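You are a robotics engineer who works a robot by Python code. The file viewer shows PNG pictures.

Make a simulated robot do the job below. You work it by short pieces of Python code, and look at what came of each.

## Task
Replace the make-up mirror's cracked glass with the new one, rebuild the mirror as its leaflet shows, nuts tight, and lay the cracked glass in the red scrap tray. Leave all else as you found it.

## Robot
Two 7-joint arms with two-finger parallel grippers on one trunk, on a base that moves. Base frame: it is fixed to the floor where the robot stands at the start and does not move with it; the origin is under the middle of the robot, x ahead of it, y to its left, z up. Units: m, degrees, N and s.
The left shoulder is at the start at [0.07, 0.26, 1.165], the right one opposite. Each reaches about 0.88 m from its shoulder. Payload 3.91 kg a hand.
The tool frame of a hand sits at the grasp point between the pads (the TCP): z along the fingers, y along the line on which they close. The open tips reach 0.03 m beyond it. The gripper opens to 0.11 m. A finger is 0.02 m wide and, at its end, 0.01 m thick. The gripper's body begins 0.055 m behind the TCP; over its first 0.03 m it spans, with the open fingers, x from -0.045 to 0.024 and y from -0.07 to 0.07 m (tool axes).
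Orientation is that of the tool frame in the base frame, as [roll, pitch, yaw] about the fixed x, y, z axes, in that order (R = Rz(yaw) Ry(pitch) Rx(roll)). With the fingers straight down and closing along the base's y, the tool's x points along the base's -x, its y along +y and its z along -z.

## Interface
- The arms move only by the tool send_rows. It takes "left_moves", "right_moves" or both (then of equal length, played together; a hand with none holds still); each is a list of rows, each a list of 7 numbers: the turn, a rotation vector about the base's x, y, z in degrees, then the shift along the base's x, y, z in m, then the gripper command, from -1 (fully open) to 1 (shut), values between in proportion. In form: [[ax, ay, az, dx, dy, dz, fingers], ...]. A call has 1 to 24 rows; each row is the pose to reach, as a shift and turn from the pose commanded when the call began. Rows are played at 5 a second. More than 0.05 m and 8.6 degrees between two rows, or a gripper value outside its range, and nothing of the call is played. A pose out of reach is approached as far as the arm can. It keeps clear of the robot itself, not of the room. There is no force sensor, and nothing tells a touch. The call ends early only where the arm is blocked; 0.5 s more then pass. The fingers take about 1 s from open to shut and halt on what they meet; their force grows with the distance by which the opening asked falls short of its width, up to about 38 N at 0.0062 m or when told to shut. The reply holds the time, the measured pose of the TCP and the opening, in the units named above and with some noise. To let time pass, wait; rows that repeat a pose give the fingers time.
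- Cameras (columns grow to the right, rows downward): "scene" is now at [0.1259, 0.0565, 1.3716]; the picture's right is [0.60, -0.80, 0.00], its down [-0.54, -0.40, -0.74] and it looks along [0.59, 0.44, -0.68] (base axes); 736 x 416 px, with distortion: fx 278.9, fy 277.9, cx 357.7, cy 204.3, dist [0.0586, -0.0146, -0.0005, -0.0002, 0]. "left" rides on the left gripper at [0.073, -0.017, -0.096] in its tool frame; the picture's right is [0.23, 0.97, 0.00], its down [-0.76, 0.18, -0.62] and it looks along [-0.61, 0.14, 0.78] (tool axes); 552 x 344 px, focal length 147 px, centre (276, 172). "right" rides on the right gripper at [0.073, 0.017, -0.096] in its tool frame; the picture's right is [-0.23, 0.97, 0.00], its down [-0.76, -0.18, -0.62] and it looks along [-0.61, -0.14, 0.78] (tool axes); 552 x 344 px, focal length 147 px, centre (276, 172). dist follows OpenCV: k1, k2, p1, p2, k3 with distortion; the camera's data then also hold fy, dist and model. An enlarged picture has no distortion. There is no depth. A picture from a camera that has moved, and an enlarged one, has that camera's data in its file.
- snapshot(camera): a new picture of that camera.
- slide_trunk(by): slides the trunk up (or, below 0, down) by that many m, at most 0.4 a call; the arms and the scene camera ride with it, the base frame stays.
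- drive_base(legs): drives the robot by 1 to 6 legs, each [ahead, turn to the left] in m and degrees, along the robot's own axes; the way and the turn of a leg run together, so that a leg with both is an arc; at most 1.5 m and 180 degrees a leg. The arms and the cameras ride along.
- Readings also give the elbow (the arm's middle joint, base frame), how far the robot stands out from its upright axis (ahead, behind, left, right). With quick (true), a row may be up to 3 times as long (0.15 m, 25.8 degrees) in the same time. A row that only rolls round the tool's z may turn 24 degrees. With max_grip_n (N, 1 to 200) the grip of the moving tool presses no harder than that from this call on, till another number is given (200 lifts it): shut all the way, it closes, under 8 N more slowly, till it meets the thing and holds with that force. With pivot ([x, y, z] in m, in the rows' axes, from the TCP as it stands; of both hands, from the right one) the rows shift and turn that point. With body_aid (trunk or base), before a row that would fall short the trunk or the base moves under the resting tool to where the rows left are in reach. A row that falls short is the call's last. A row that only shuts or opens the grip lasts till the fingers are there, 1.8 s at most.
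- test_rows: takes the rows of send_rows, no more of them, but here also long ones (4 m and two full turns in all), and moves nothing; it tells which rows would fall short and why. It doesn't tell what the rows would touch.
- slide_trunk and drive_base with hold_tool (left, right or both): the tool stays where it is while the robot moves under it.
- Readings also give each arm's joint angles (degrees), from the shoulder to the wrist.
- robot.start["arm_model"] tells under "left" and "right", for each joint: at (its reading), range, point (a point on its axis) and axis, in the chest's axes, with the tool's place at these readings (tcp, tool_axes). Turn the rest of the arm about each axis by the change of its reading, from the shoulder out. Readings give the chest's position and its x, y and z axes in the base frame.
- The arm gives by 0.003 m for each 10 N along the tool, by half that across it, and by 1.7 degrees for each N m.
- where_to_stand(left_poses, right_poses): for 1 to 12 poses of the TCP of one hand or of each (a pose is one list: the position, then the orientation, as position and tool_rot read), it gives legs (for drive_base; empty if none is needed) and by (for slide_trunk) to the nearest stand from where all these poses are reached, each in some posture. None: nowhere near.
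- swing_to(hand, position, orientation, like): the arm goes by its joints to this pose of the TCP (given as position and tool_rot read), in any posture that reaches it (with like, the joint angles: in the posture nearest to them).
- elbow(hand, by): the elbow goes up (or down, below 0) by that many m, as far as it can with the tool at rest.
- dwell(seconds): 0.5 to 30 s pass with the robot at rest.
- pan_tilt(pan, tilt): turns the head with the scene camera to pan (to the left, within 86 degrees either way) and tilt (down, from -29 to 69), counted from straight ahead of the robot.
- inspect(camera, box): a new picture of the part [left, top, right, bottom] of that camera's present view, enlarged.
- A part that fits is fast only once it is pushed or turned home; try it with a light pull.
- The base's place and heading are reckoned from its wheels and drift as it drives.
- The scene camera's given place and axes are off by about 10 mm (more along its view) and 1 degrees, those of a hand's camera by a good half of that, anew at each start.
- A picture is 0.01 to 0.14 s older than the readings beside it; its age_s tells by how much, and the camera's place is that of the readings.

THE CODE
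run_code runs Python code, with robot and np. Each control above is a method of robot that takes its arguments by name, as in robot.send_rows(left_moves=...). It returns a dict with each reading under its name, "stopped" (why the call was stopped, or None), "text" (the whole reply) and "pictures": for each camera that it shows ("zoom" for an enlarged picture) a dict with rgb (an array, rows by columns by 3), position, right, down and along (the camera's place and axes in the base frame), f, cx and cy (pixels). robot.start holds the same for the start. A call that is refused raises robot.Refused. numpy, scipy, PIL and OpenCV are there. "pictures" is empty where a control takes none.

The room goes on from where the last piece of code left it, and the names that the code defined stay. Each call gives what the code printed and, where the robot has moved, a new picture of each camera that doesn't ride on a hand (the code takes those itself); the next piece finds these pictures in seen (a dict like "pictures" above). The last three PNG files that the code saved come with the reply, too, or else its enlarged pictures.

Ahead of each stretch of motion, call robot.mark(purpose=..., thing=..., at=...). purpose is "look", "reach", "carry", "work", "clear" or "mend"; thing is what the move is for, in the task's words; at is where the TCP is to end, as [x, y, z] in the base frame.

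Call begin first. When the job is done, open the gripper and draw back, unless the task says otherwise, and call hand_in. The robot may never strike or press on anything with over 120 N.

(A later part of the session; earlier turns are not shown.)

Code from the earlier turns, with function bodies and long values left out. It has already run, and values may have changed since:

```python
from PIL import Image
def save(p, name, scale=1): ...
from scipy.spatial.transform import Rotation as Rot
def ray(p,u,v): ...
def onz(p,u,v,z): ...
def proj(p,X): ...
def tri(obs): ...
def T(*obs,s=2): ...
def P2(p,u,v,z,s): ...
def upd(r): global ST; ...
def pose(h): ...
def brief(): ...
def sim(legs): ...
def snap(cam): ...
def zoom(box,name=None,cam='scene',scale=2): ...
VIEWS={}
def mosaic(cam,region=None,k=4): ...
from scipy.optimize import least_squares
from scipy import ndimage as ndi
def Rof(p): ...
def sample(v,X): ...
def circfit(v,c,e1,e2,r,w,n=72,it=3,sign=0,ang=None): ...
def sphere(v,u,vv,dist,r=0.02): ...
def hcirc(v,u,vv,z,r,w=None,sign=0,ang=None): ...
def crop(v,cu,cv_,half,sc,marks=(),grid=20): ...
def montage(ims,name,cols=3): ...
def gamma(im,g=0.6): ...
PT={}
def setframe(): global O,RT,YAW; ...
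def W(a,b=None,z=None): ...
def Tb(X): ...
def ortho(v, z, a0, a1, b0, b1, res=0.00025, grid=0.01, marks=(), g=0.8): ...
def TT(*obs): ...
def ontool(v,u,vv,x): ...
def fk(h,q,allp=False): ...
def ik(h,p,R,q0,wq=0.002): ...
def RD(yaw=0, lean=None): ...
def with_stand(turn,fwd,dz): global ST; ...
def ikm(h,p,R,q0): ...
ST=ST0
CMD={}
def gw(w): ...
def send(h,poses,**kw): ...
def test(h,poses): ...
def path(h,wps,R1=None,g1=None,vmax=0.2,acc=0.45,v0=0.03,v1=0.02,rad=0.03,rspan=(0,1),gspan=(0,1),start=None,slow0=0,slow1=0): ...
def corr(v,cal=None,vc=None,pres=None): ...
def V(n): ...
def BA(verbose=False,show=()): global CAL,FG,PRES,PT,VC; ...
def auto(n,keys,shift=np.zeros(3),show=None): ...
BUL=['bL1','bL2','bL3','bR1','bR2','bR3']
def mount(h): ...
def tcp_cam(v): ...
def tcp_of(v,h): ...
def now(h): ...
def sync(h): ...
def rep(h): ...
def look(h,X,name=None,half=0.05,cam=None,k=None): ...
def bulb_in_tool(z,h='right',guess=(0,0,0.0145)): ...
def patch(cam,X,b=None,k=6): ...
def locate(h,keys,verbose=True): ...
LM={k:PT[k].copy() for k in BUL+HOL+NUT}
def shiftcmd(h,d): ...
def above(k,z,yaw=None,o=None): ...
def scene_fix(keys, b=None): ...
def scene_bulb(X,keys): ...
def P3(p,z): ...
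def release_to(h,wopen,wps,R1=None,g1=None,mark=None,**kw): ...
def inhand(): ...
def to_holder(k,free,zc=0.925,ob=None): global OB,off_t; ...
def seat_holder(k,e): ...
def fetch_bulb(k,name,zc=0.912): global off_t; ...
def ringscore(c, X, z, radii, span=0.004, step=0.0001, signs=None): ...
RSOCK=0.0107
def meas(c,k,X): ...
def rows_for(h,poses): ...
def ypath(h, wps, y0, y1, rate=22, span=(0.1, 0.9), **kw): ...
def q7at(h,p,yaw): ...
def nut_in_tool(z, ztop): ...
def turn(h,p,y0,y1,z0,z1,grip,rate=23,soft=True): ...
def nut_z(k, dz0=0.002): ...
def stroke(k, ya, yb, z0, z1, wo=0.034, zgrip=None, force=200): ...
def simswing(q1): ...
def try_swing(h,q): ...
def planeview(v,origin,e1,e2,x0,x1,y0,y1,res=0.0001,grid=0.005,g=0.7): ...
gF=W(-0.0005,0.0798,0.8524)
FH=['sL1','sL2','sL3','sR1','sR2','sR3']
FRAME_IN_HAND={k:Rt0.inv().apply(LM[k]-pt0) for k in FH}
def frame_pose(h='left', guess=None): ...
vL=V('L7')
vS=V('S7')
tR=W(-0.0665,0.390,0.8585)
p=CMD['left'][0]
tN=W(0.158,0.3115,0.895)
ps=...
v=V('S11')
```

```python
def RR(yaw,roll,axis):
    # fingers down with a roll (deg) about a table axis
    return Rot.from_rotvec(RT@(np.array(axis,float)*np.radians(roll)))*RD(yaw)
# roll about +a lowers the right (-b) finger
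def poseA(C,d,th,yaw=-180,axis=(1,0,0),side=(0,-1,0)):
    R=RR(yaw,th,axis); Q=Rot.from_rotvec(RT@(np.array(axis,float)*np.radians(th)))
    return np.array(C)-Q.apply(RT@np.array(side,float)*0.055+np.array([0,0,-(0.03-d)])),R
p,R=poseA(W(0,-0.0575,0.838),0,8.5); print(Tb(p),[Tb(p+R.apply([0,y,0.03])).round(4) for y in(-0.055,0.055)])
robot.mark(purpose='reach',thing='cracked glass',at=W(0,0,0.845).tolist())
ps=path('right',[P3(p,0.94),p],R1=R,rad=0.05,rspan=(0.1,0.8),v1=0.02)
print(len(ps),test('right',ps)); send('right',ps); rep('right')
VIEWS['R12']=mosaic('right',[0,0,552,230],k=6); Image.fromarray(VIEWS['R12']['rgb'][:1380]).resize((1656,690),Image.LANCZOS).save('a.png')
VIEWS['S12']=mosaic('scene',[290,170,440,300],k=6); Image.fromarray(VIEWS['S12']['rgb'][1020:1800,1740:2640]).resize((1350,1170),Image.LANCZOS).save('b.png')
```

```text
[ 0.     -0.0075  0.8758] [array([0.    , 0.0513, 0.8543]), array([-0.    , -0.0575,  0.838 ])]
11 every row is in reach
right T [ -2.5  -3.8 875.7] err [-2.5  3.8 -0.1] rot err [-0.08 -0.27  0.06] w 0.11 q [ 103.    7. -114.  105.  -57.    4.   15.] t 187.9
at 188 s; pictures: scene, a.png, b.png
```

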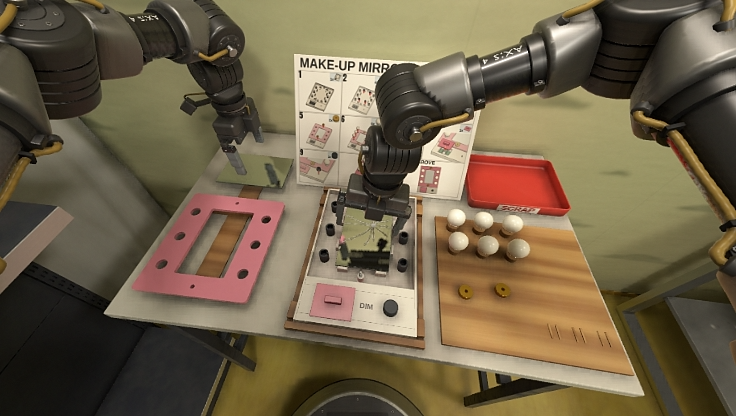

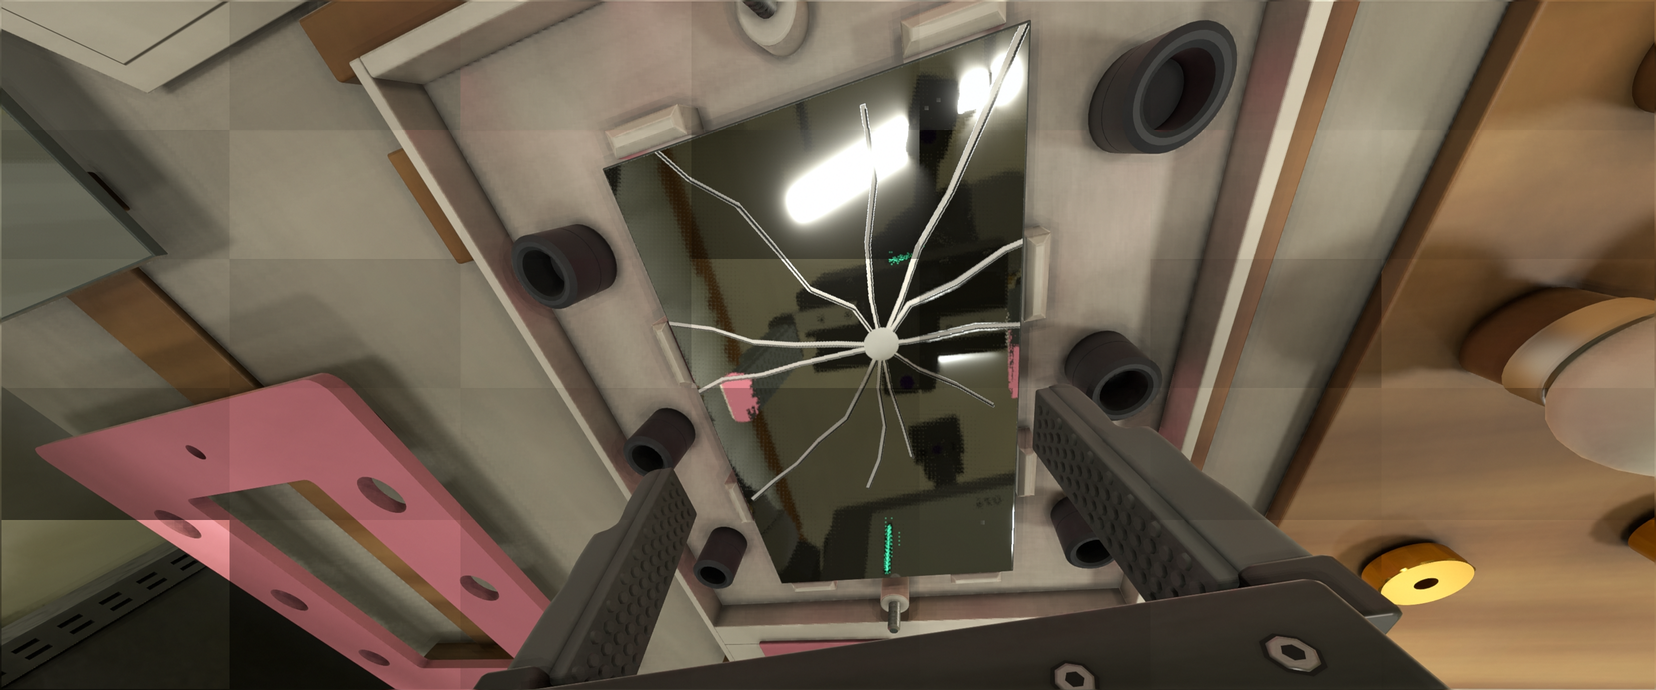

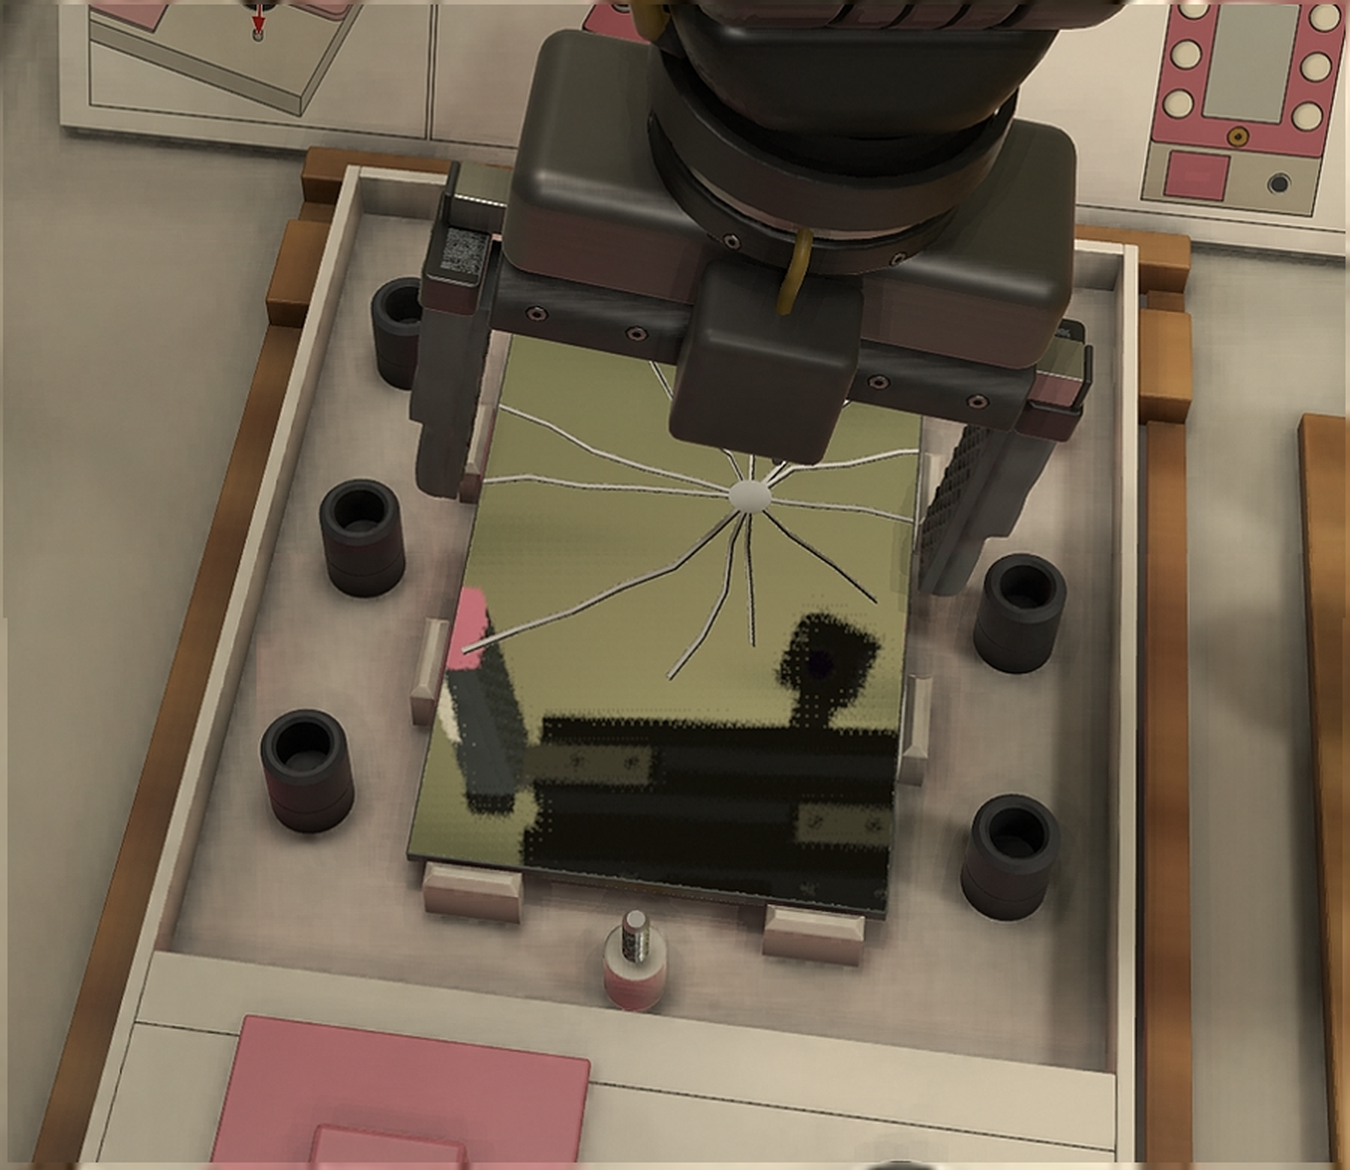

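```python
for k in BUL: LM['k'+k[1:]]=P3(PT[k],0.828)
ims=[]
for n in('R12','S12'):
    for k in('kR3','kR2','kL2' if n=='S12' else 'kL3'):
        a,b,_=Tb(LM[k]); ims.append(ortho(V(n),0.828,a-0.016,a+0.016,b-0.016,b+0.016,res=0.00007,grid=0.005,g=0.45,marks=[(a,b)]))
montage(ims,'a.png')
```

```text
at 188 s; pictures: a.png
```

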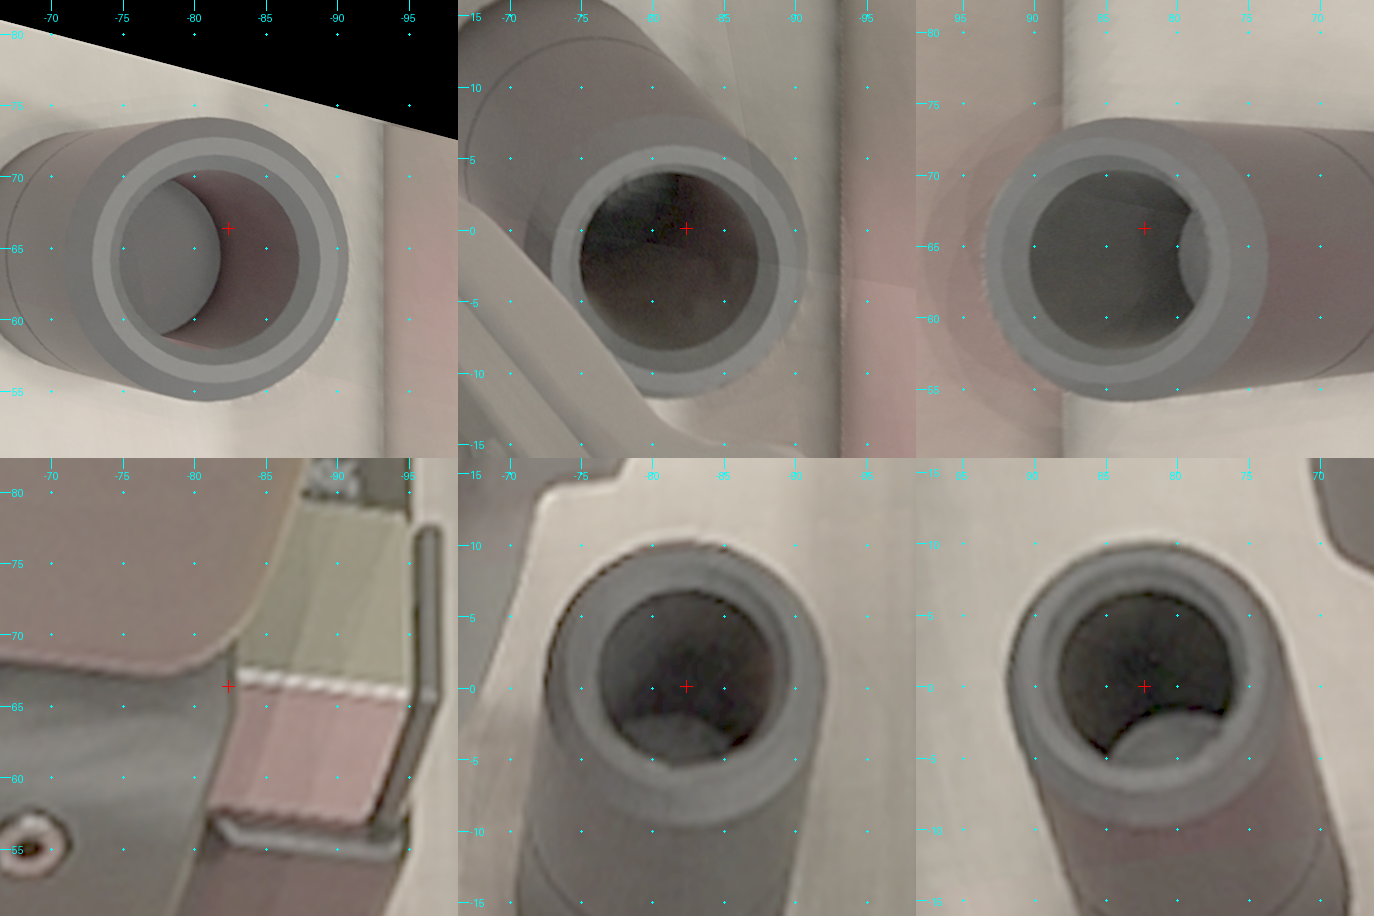

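```python
def meas(c,k,X):
    u,w=proj(c,X)[0]
    if k[0]=='b': dd=np.linalg.norm(X-c['position']); uv,a,q=sphere(c,u,w,dd,0.0191); ok=q>0.6 and abs(a*dd-0.0191)<0.0005; return uv,a*dd,q,ok
    rad={'h':[(0.0068,0)],'n':[(0.00335,0)],'s':[(RSOCK,0)],'k':[(0.00625,0)]}[k[0]]
    Y,q=ringscore(c,X,X[2],rad,span=0.004); return proj(c,Y)[0],rad[0][0],q*100,q>0.008
def fixview(n,keys,sp=0.0015,sr=0.0015,verbose=True):
    c=V(n) if isinstance(n,str) else n; ob=[]
    for k in keys:
        uv,a,q,ok=meas(c,k,LM[k])
        if verbose: print('  ',k,((onz(c,*uv,LM[k][2])-LM[k])@RT*1000).round(1)[:2],round(q,1))
        if ok and q>1.5: ob.append((LM[k],uv))
    def mk(x):
        R=Rot.from_rotvec(x[3:]).as_matrix()@Rof(c); return dict(c,position=c['position']+x[:3],right=R[:,0],down=R[:,1],along=R[:,2])
    f=lambda x:np.concatenate([x[:3]/sp,x[3:]/sr]+[(proj(mk(x),X)[0]-uv)/0.6 for X,uv in ob])
    s=least_squares(f,np.zeros(6),x_scale=0.001,loss='soft_l1'); print('fix',(s.x[:3]@RT*1000).round(1),np.degrees(s.x[3:]@RT).round(2),'res',np.abs(s.fun[6:]).max().round(1),len(ob))
    c2=mk(s.x); c2['fix']=s.x; c2['p0']=c['position']; return c2
def true_tcp(n,c2):
    p,R=tcp_cam(VIEWS[n]); Q=Rot.from_rotvec(c2['fix'][3:]); return c2['position']+Q.apply(p-c2['p0']),Q*Rot.from_matrix(R)
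SOCK=['kL1','kL2','kL3','kR1','kR2','kR3']
cR=fixview('R12',['kL1','kL3','kR2','kR3','kL2']); cS=fixview('S11',SOCK)
pt,Rt=true_tcp('R12',cR); print('true-cmd',((pt-CMD['right'][0])@RT*1000).round(2),np.degrees((Rt*CMD['right'][1].inv()).as_rotvec()@RT).round(2))
def edge(c,P0,P1,n,w=0.003,m=40,sign=0,g=True):
    # offset along n of the strongest edge near the segment; returns offsets at both ends
    ts=np.linspace(0,1,m); os_=np.arange(-w,w,0.00005); X=P0+ts[:,None,None]*(P1-P0)+os_[None,:,None]*n
    I=np.log(sample(c,X).astype(float)+12); gr=ndi.gaussian_filter1d(ndi.gaussian_filter1d(I,2.5,axis=1,order=1),1,axis=0)
    G=np.linalg.norm(gr,axis=2) if sign==0 else sign*gr.sum(2); o=os_[np.argmax(G,1)]
    s=least_squares(lambda x:(x[0]+x[1]*ts-o)/0.0001,[np.median(o),0],loss='cauchy',x_scale=0.001); return s.x[0],s.x[0]+s.x[1],np.mean(np.abs(s.fun)<2)
UA,UB=RT[:,0],RT[:,1]
for z in(0.8185,0.8195):
  for nme,c in(('R',cR),('S',cS)):
    print(z,nme,'left',(np.array(edge(c,W(-0.015,0.055,z),W(0.075,0.055,z),UB))[:2]*1000+55).round(2),'right',(np.array(edge(c,W(-0.015,-0.055,z),W(0.075,-0.055,z),UB))[:2]*1000-55).round(2),'far',(np.array(edge(c,W(0.085,0.025,z),W(0.085,-0.025,z),UA))[:2]*1000+85).round(2))
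print('crack',TT((cR,881*2,343*2),(cS,*proj(cS,W(0.0243,-0.0133,0.8192))[0])))
montage([ortho(c,0.804,0.0,0.125,-0.115,-0.03,res=0.00013,grid=0.01) for c in(cR,cS)],'a.png')
```

```text
kL1 [-2.8  1.8] 5.0
   kL3 [-2.2  1.8] 4.7
   kR2 [-2.3  1.3] 4.9
   kR3 [-2.1  1.4] 4.4
   kL2 [-2.4  1.8] 4.2
fix [ 2.1 -1.3 -0.3] [-0.05 -0.03 -0.03] res 0.6 5
   kL1 [ 0.4 -0.2] 4.5
   kL2 [ 0.4 -0.2] 4.8
   kL3 [ 0.3 -0.2] 4.8
   kR1 [0.5 0. ] 4.5
   kR2 [0.5 0. ] 4.9
   kR3 [0.5 0.1] 4.9
fix [-0.6  0.   0.5] [ 0.01  0.02 -0.02] res 0.3 6
true-cmd [-0.35  2.39 -0.5 ] [-0.13 -0.31  0.02]
0.8185 R left [54.8  54.91] right [-55.09 -55.16] far [85.28 85.31]
0.8185 S left [55.16 55.16] right [-54.71 -54.73] far [85.11 85.1 ]
0.8195 R left [54.27 54.32] right [-54.9  -54.95] far [85.19 85.2 ]
0.8195 S left [55. 55.] right [-54.67 -54.61] far [84.33 84.3 ]
crack (array([ 24.4, -13.3, 819. ]), array([0., 0.]))
at 188 s; pictures: a.png
```

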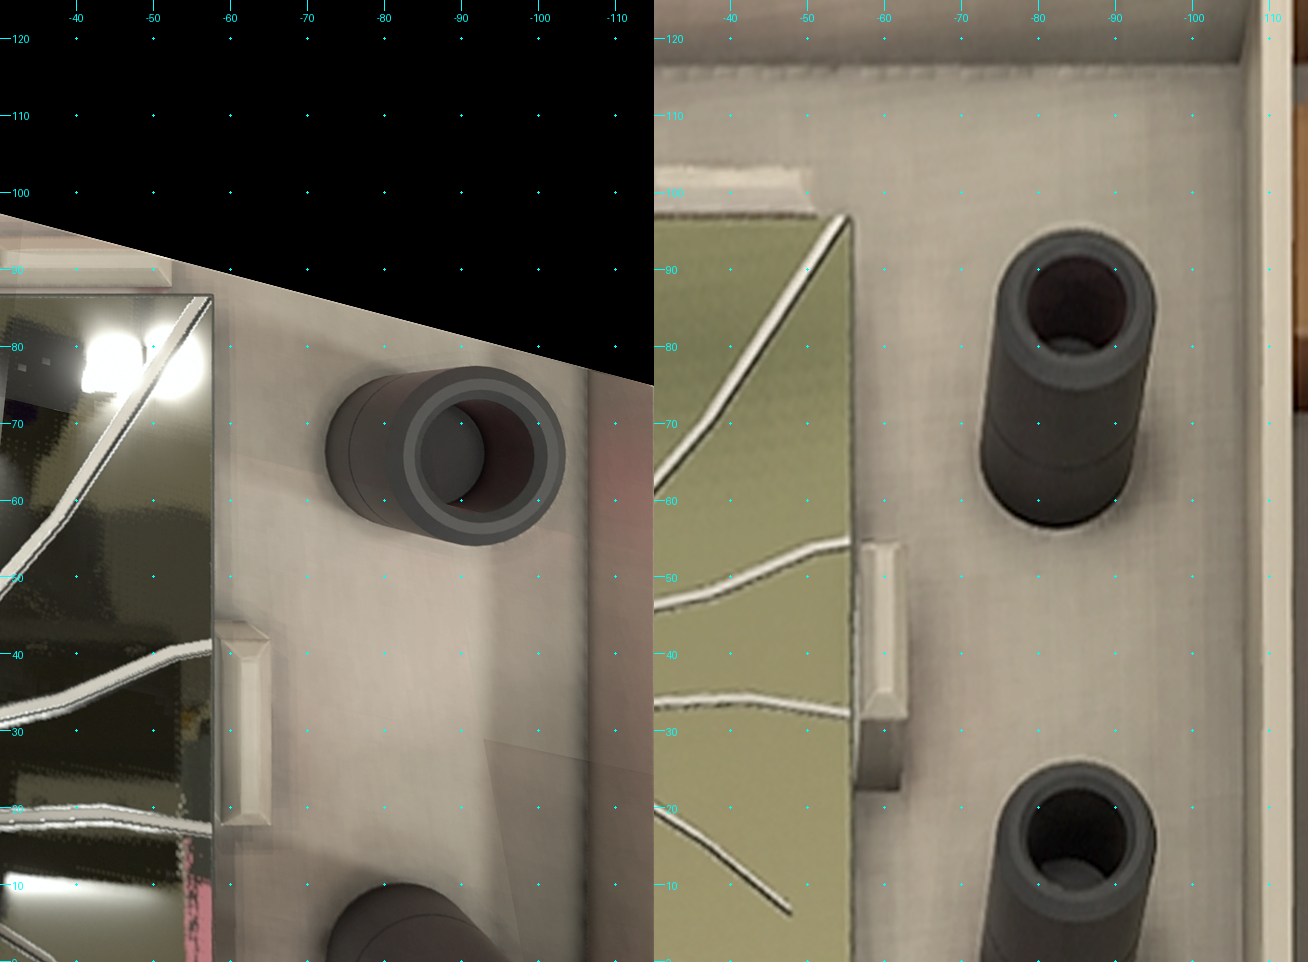

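```python
CMD['right']=(pt,Rt)
ZG=0.8183
def tips(p,R,w=0.11): return [(Tb(p+R.apply([0,y,0.03]))*1000).round(2).tolist() for y in(-w/2,w/2)]
C=W(0,-0.0575,ZG-0.003)
p1,R1=poseA(C,-0.008,8.5); p2,_=poseA(C,0.0085,8.5)
send('right',path('right',[p1,p2],R1=R1,rspan=(0,0.4),vmax=0.04,v1=0.012,rad=0.004)); rep('right')
def loc(h,keys):
    b=snap(h); ob=[]
    for k in keys:
        z=patch(h,LM[k],b)
        if z is None: continue
        c=corr(z); uv,a,q,ok=meas(c,k,LM[k])
        if ok and q>2.5: ob.append((c,LM[k],uv,k))
    p,R=tcp_cam(b)
    def f(x):
        Q=Rot.from_rotvec(x[3:]).as_matrix()
        return np.concatenate([x[:3]/0.0015,x[3:]/0.0015]+[(proj(c,Q.T@(X-p-x[:3])+p)[0]-uv)/0.8 for c,X,uv,k in ob])
    s=least_squares(f,np.zeros(6),x_scale=0.001,loss='soft_l1'); x=s.x
    pt=p+x[:3]; Rt=Rot.from_rotvec(x[3:])*Rot.from_matrix(R)
    print('true',h,(Tb(pt)*1000).round(2),'true-cmd',((pt-CMD[h][0])@RT*1000).round(2),np.degrees((Rt*CMD[h][1].inv()).as_rotvec()@RT).round(2),[o[3] for o in ob],'res',np.abs(s.fun[6:]).max().round(1) if ob else None,'w',ST[h+'_gripper_width'])
    global FIX; FIX=(p,x)
    return pt,Rt
def fixed(z):
    c=corr(z); p,x=FIX; Q=Rot.from_rotvec(x[3:]).as_matrix(); R=Q@Rof(c)
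    return dict(c,position=p+x[:3]+Q@(c['position']-p),right=R[:,0],down=R[:,1],along=R[:,2])
pt,Rt=loc('right',SOCK); print(tips(pt,Rt))
def both_fingers(h,name,extra=None):
    p,R=CMD[h]; w=ST[h+'_gripper_width']/2; b=snap(h); ims=[]; zs=[]
    for y in(-w,w):
        z=patch(h,p+R.apply([0,y,0.025]),b); zs.append(z); ims.append(gamma(Image.fromarray(z['rgb']).resize((828,516),Image.LANCZOS),0.7))
    b=snap('scene')
    for y in(-w,w):
        X=p+R.apply([0,y,0.025]); z=patch('scene',X,b); c=proj(corr(z),X)[0]; ims.append(gamma(crop(z,c[0],c[1],86,3,grid=1000),0.7))
    montage(ims,name,2); return zs
zs=both_fingers('right','a.png')
```

```text
right T [ -0.2  -7.2 845.7] err [-0.2 -0.9  1. ] rot err [-0.1  -0.33  0.11] w 0.11 q [ 100.    6. -116.  103.  -55.    2.   13.] t 189.3
true right [  1.43  -7.24 844.81] true-cmd [ 1.43 -0.95  0.11] [-0.13 -0.35  0.04] ['kL1', 'kL2', 'kL3', 'kR3'] res 0.7 w 0.11
[[1.52, 51.55, 823.13], [1.7, -57.28, 807.12]]
at 189 s; pictures: scene, a.png
```

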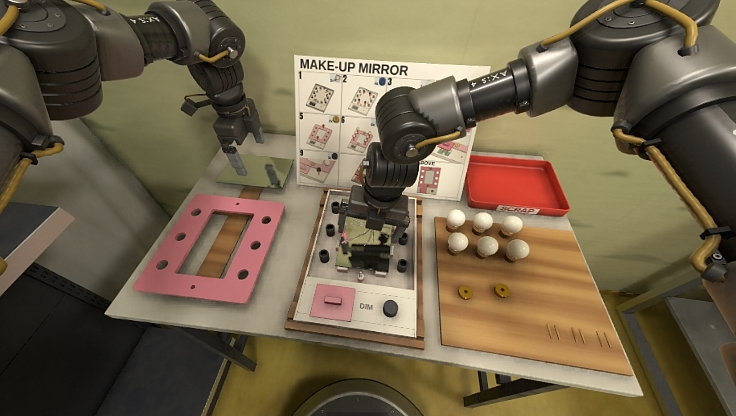

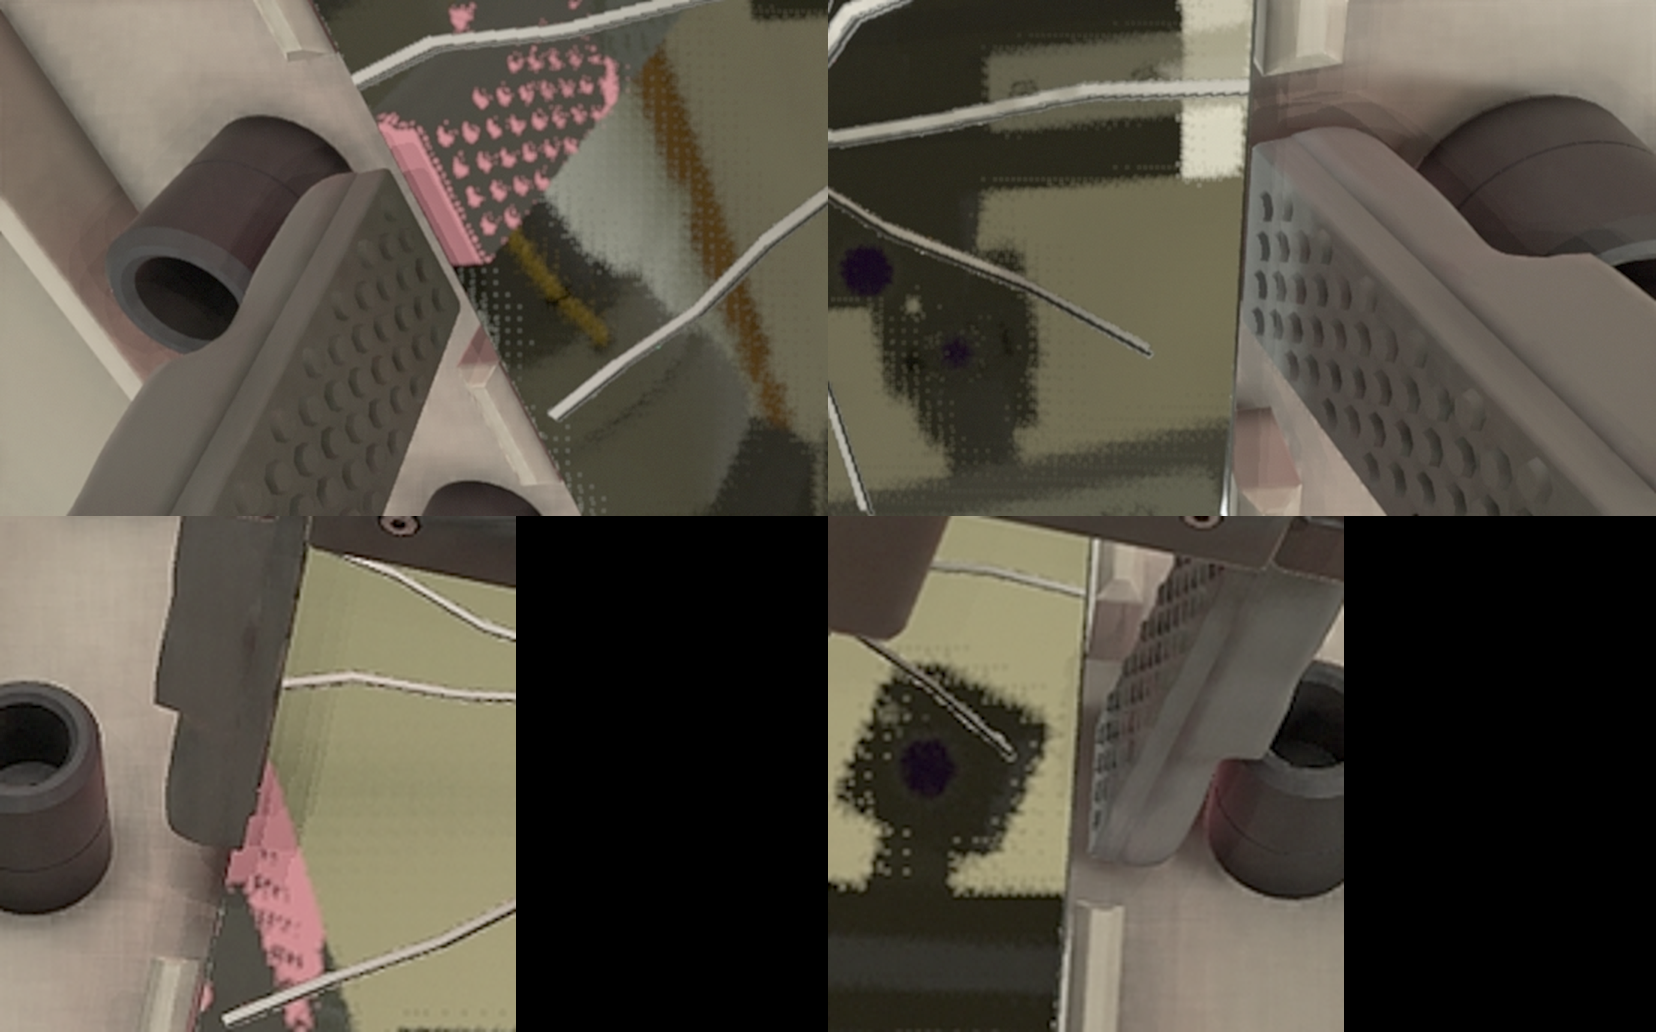

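```python
CMD['right']=(pt,Rt)
C=W(0.0005,-0.0535,ZG-0.003)
ps=[(*poseA(W(0.001,b,ZG-0.003),0.009,th),-1) for b,th in((-0.0565,8.3),(-0.0548,8.0),(-0.0535,7.7))]
send('right',ps); pt,Rt=loc('right',SOCK); print(tips(pt,Rt))
zs=both_fingers('right','a.png')
def glass_edges(h,z=ZG,a0=0.015,a1=0.075,bl=0.055,br=-0.055):
    b=snap(h); out=[]
    for bb in(bl,br):
        c=fixed(patch(h,W((a0+a1)/2,bb,z),b,k=3)); e=edge(c,W(a0,bb,z),W(a1,bb,z),UB); out.append((np.array(e[:2])*1000+bb*1000).round(2).tolist()+[round(e[2],2)])
    return out
print(glass_edges('right'))
```

```text
true right [  0.96  -2.92 843.32] true-cmd [-0.04 -1.11 -0.16] [0.29 0.3  0.03] ['kL1', 'kL2', 'kL3', 'kR3'] res 1.0 w 0.11
[[0.81, 55.72, 821.25], [0.78, -53.21, 805.97]]
[[55.32, 55.14, np.float64(0.9)], [-54.24, -54.56, np.float64(0.55)]]
at 190 s; pictures: scene, a.png
```

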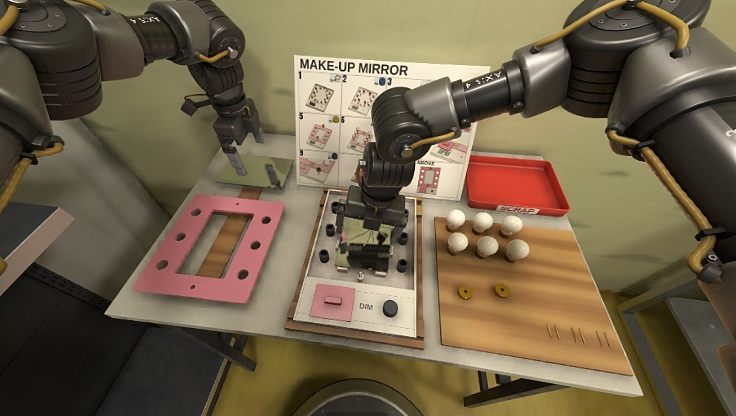

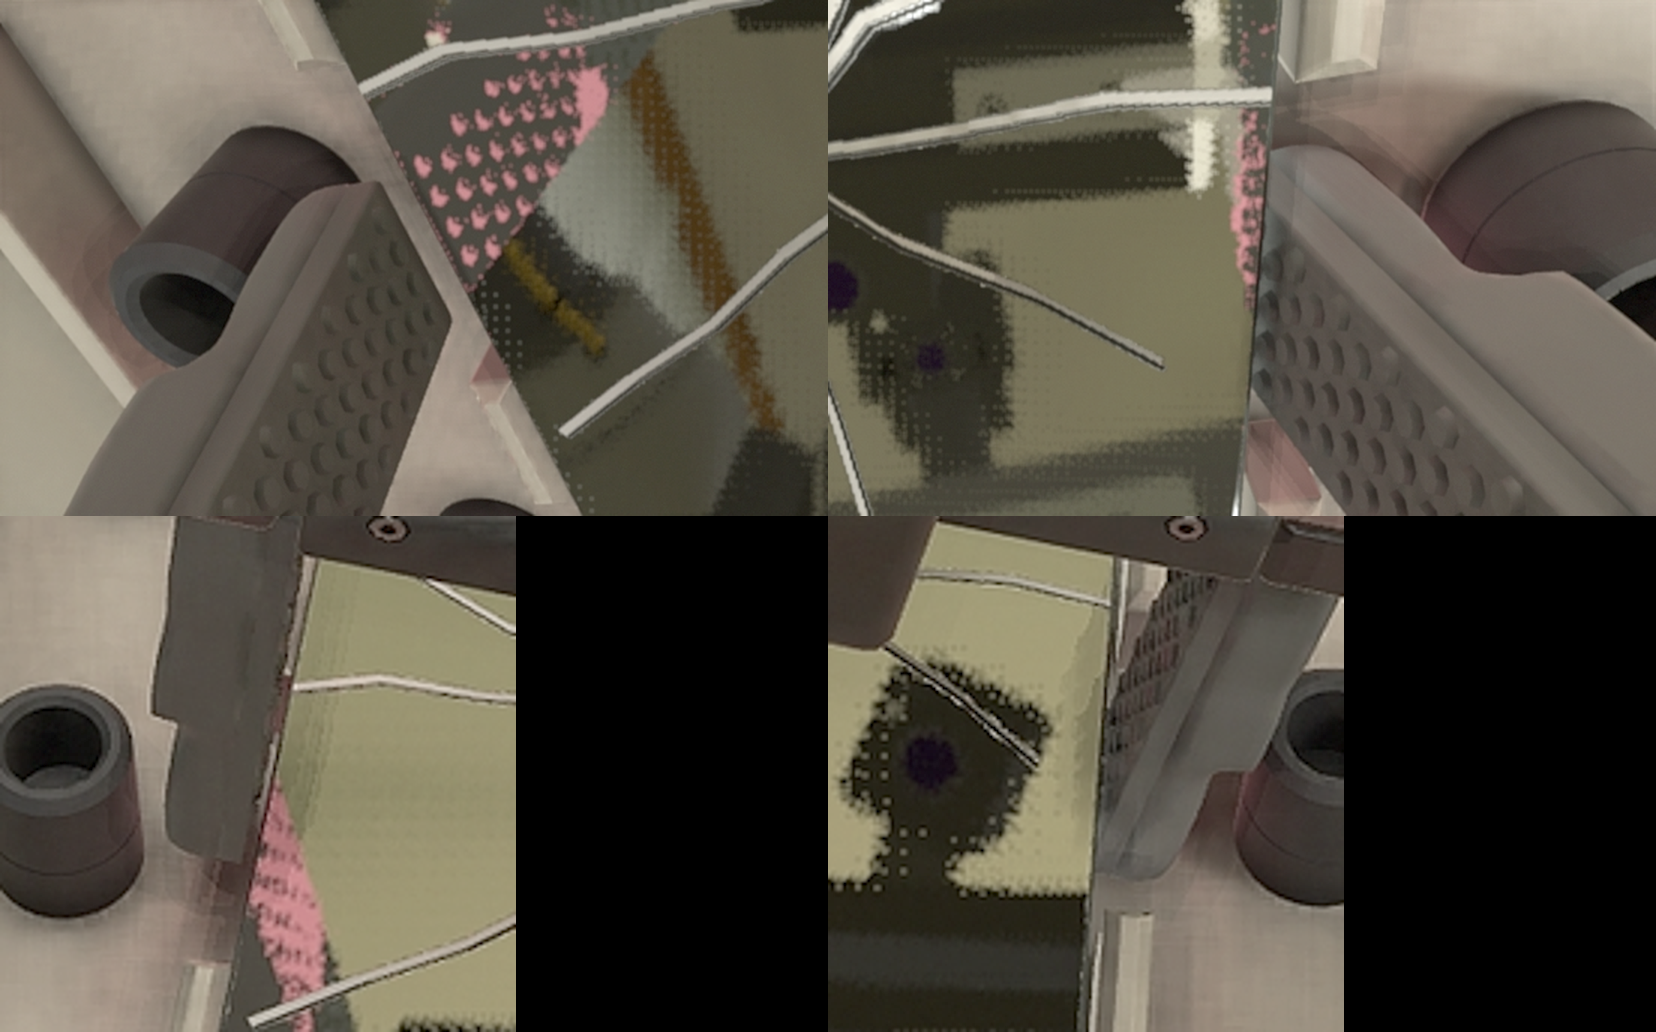

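```python
ps=[(*poseA(W(0.001,-0.0535,ZG-0.003),0.009,th),-1) for th in(6.8,5.8,4.8,4.0)]
send('right',ps); pt,Rt=loc('right',SOCK); print(tips(pt,Rt))
zs=both_fingers('right','a.png'); print(glass_edges('right'))
```

```text
true right [  1.03  -0.79 839.63] true-cmd [ 0.03 -0.69 -0.46] [-0.08  0.4   0.13] ['kL1', 'kL3', 'kR2', 'kR3'] res 2.3 w 0.11
[[0.73, 56.13, 813.46], [0.91, -53.61, 805.94]]
[[55.59, 55.48, np.float64(0.9)], [-54.08, -54.26, np.float64(0.55)]]
at 191 s; pictures: scene, a.png
```

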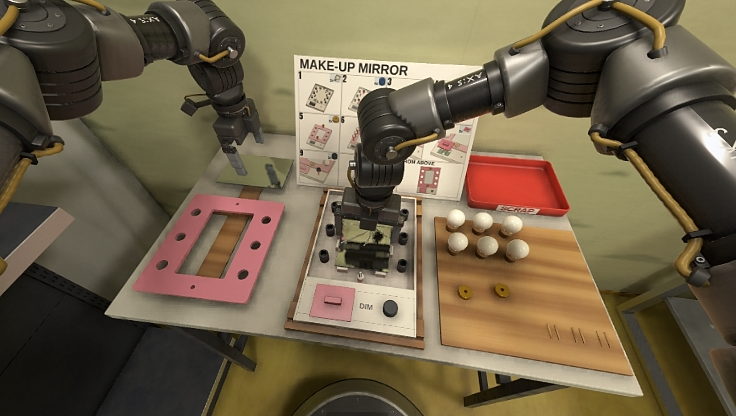

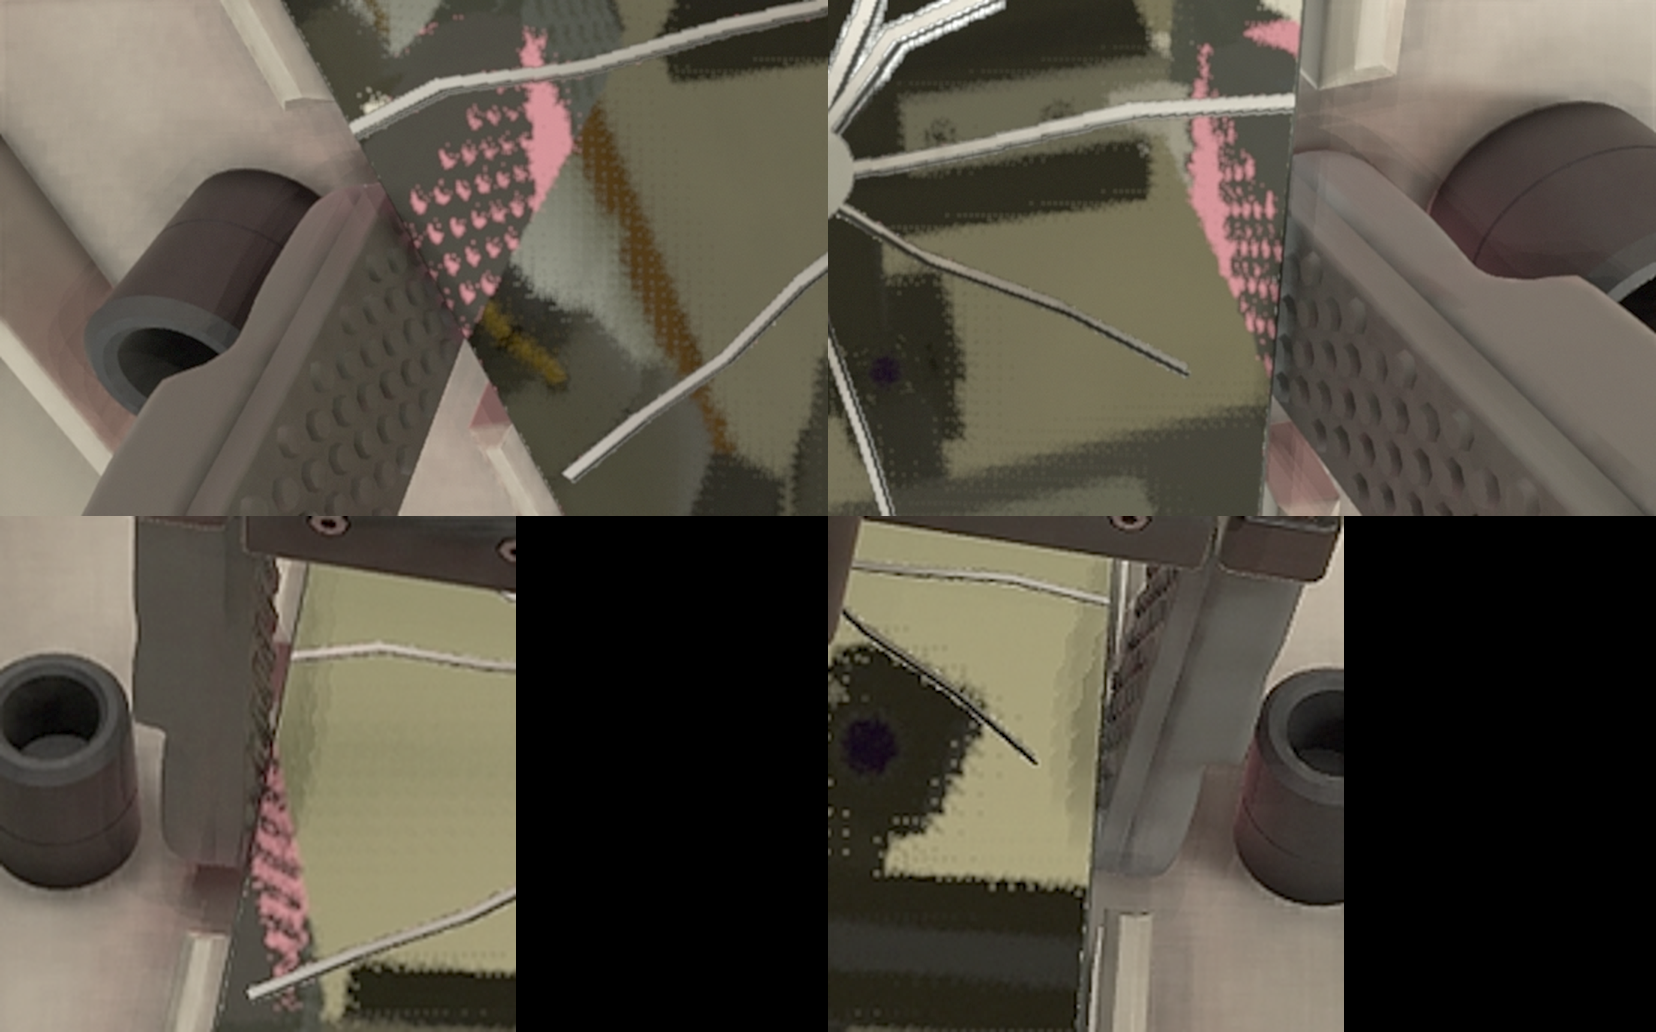

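```python
def poseMid(M,th,yaw=-180,axis=(1,0,0),zt=0.0255):
    R=RR(yaw,th,axis); return np.array(M)-R.apply([0,0,zt]),R
# left fingertip stays at its depth while the right one rises
ps=[]
for th,b in((3.0,0.0009),(2.0,0.0005),(1.0,0.0003),(0.0,0.0003)):
    R=RR(-180,th,(1,0,0)); p=W(0.0005,b+0.055,0.8139)-Rot.from_rotvec(UA*np.radians(th)).apply(UB*0.055+np.array([0,0,-0.03])); ps.append((p,R,-1))
print([tips(p,R) for p,R,g in ps])
send('right',ps); pt,Rt=loc('right',SOCK); print(tips(pt,Rt),glass_edges('right'))
pG,RG=CMD['right']
send('right',[(pG,RG,gw(0.095))],max_grip_n=15); pt,Rt=loc('right',SOCK); PGT=pt.copy()
robot.mark(purpose='carry',thing='cracked glass to the scrap tray',at=W(0.2,-0.342,0.835).tolist())
send('right',[(pG+[0,0,dz],RG,gw(0.095)) for dz in(0.002,0.005,0.010,0.016)]); pt,Rt=loc('right',SOCK)
dz=pt[2]-PGT[2]; print(dz,glass_edges('right',z=ZG+dz))
zs=both_fingers('right','a.png'); s1_=look('right',W(0,0,0.83),'b.png',cam='scene',half=0.11)
```

```text
[[[0.5, 55.9, 813.9], [0.5, -53.95, 808.14]], [[0.5, 55.5, 813.9], [0.5, -54.43, 810.06]], [[0.5, 55.3, 813.9], [0.5, -54.68, 811.98]], [[0.5, 55.3, 813.9], [0.5, -54.7, 813.9]]]
true right [ -0.02   0.62 843.23] true-cmd [-0.52  0.32 -0.67] [0.09 0.3  0.01] ['kL1', 'kL2', 'kL3', 'kR1', 'kR2', 'kR3'] res 1.1 w 0.11
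[[-0.19, 55.67, 813.31], [-0.16, -54.33, 813.15]] [[55.0, 55.0, np.float64(0.52)], [-56.57, -56.82, np.float64(0.57)]]
true right [  0.08   0.63 843.4 ] true-cmd [-0.42  0.33 -0.5 ] [0.13 0.35 0.03] ['kL1', 'kL2', 'kL3', 'kR1', 'kR2', 'kR3'] res 0.6 w 0.1098
true right [  0.46  -0.36 860.01] true-cmd [-0.04 -0.66  0.11] [0.13 0.32 0.01] ['kL1', 'kL2', 'kL3', 'kR1', 'kR2', 'kR3'] res 0.5 w 0.1097
0.01660497427083496 [[54.29, 54.12, np.float64(0.8)], [-57.6, -57.78, np.float64(0.8)]]
at 194 s; pictures: scene, a.png, b.png
```

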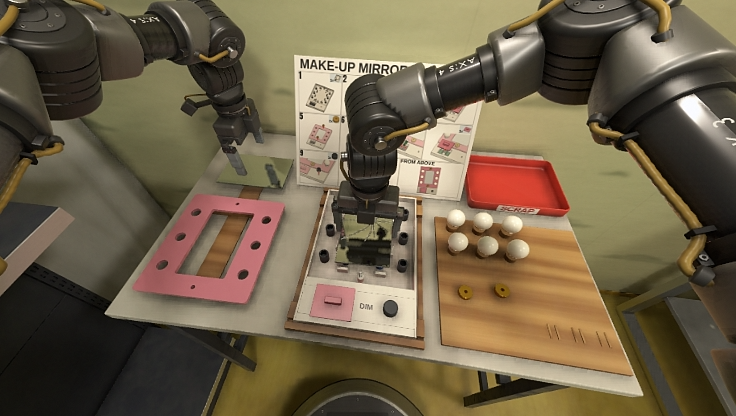

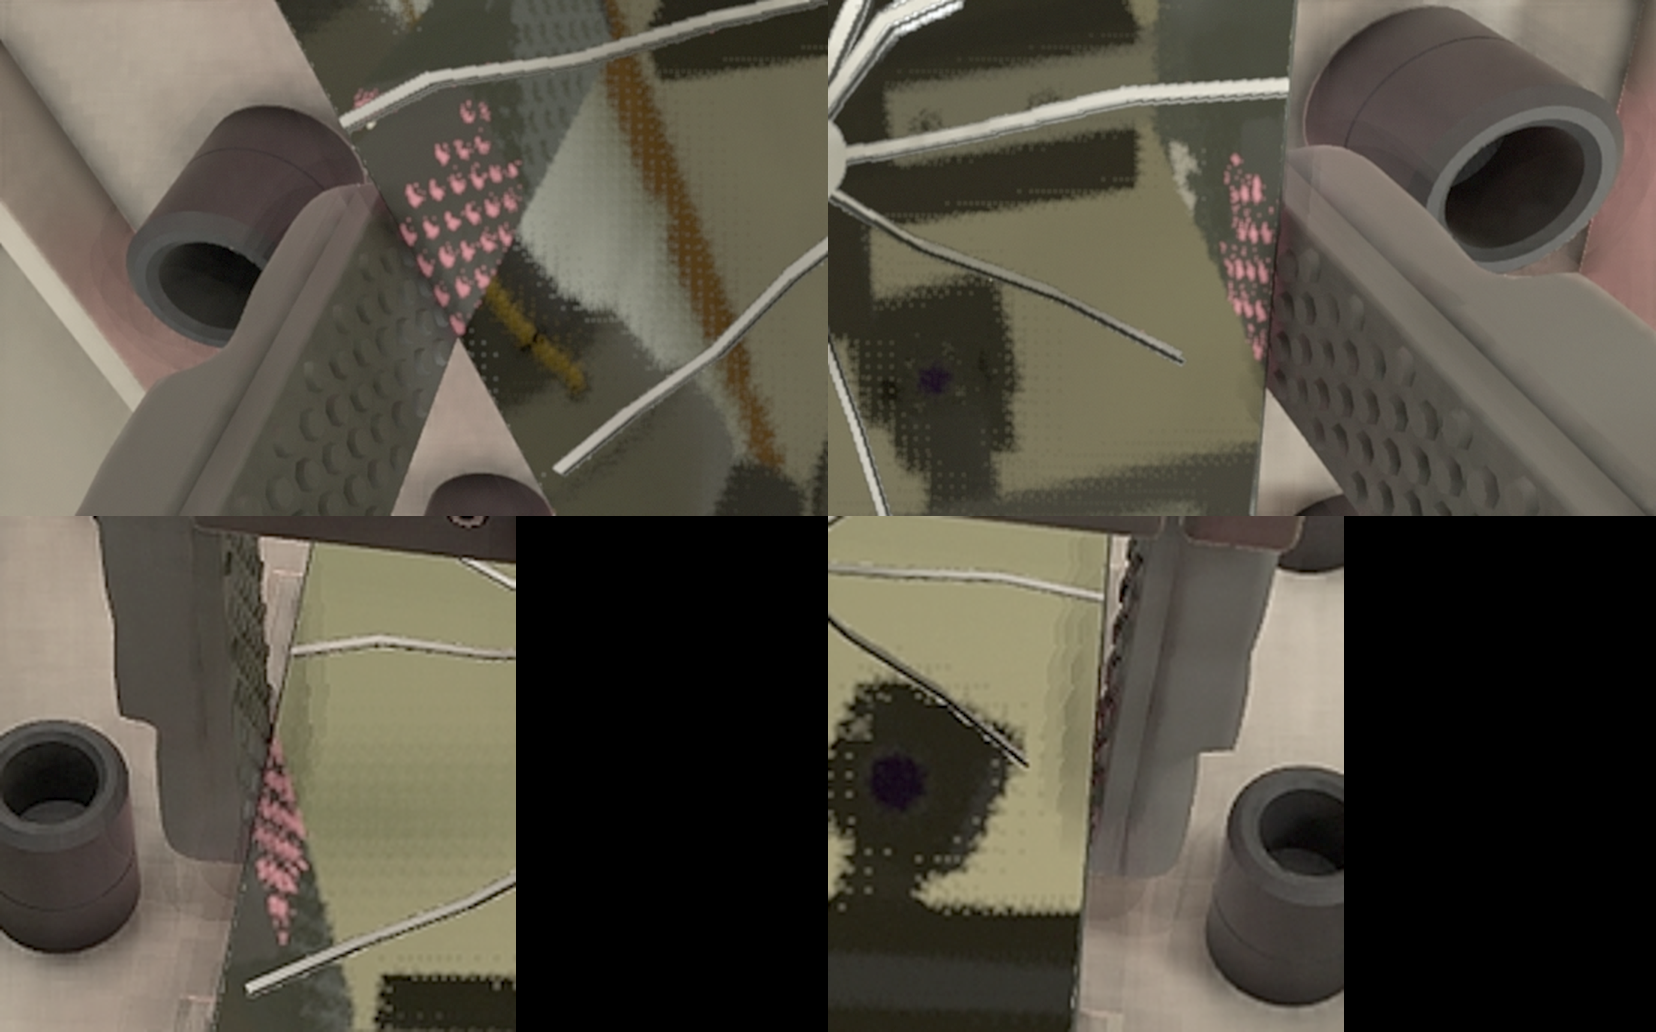

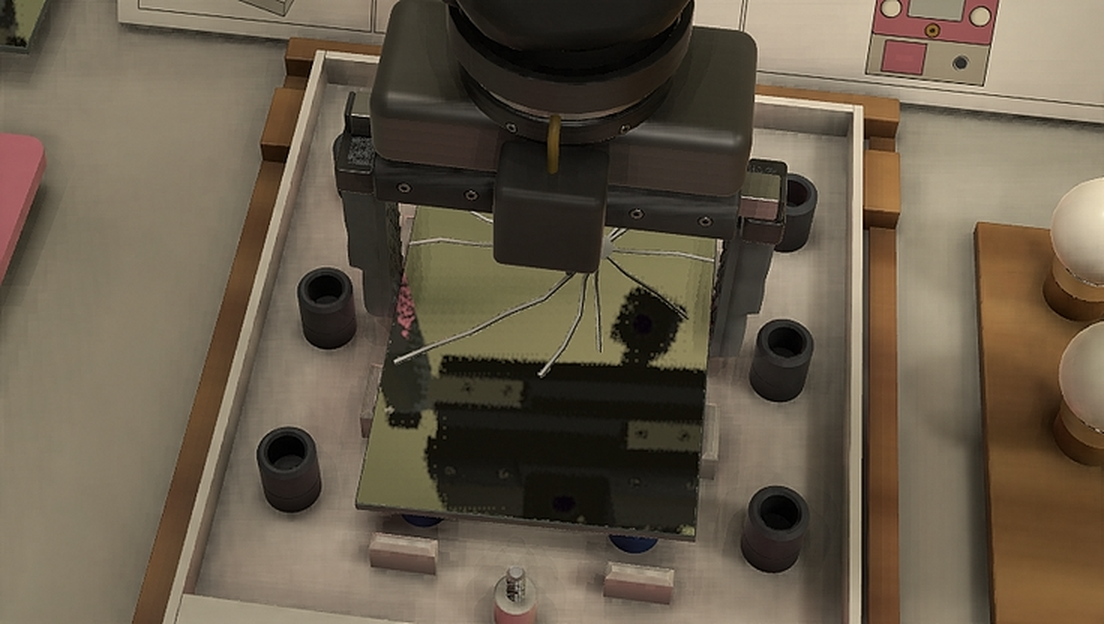

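```python
ims=[]
for n in('S2','S4','R2','R3'):
    ims.append(ortho(V(n),0.83,0.09,0.31,-0.48,-0.2,res=0.0004,grid=0.02))
montage(ims,'a.png',2)
```

```text
at 194 s; pictures: a.png
```

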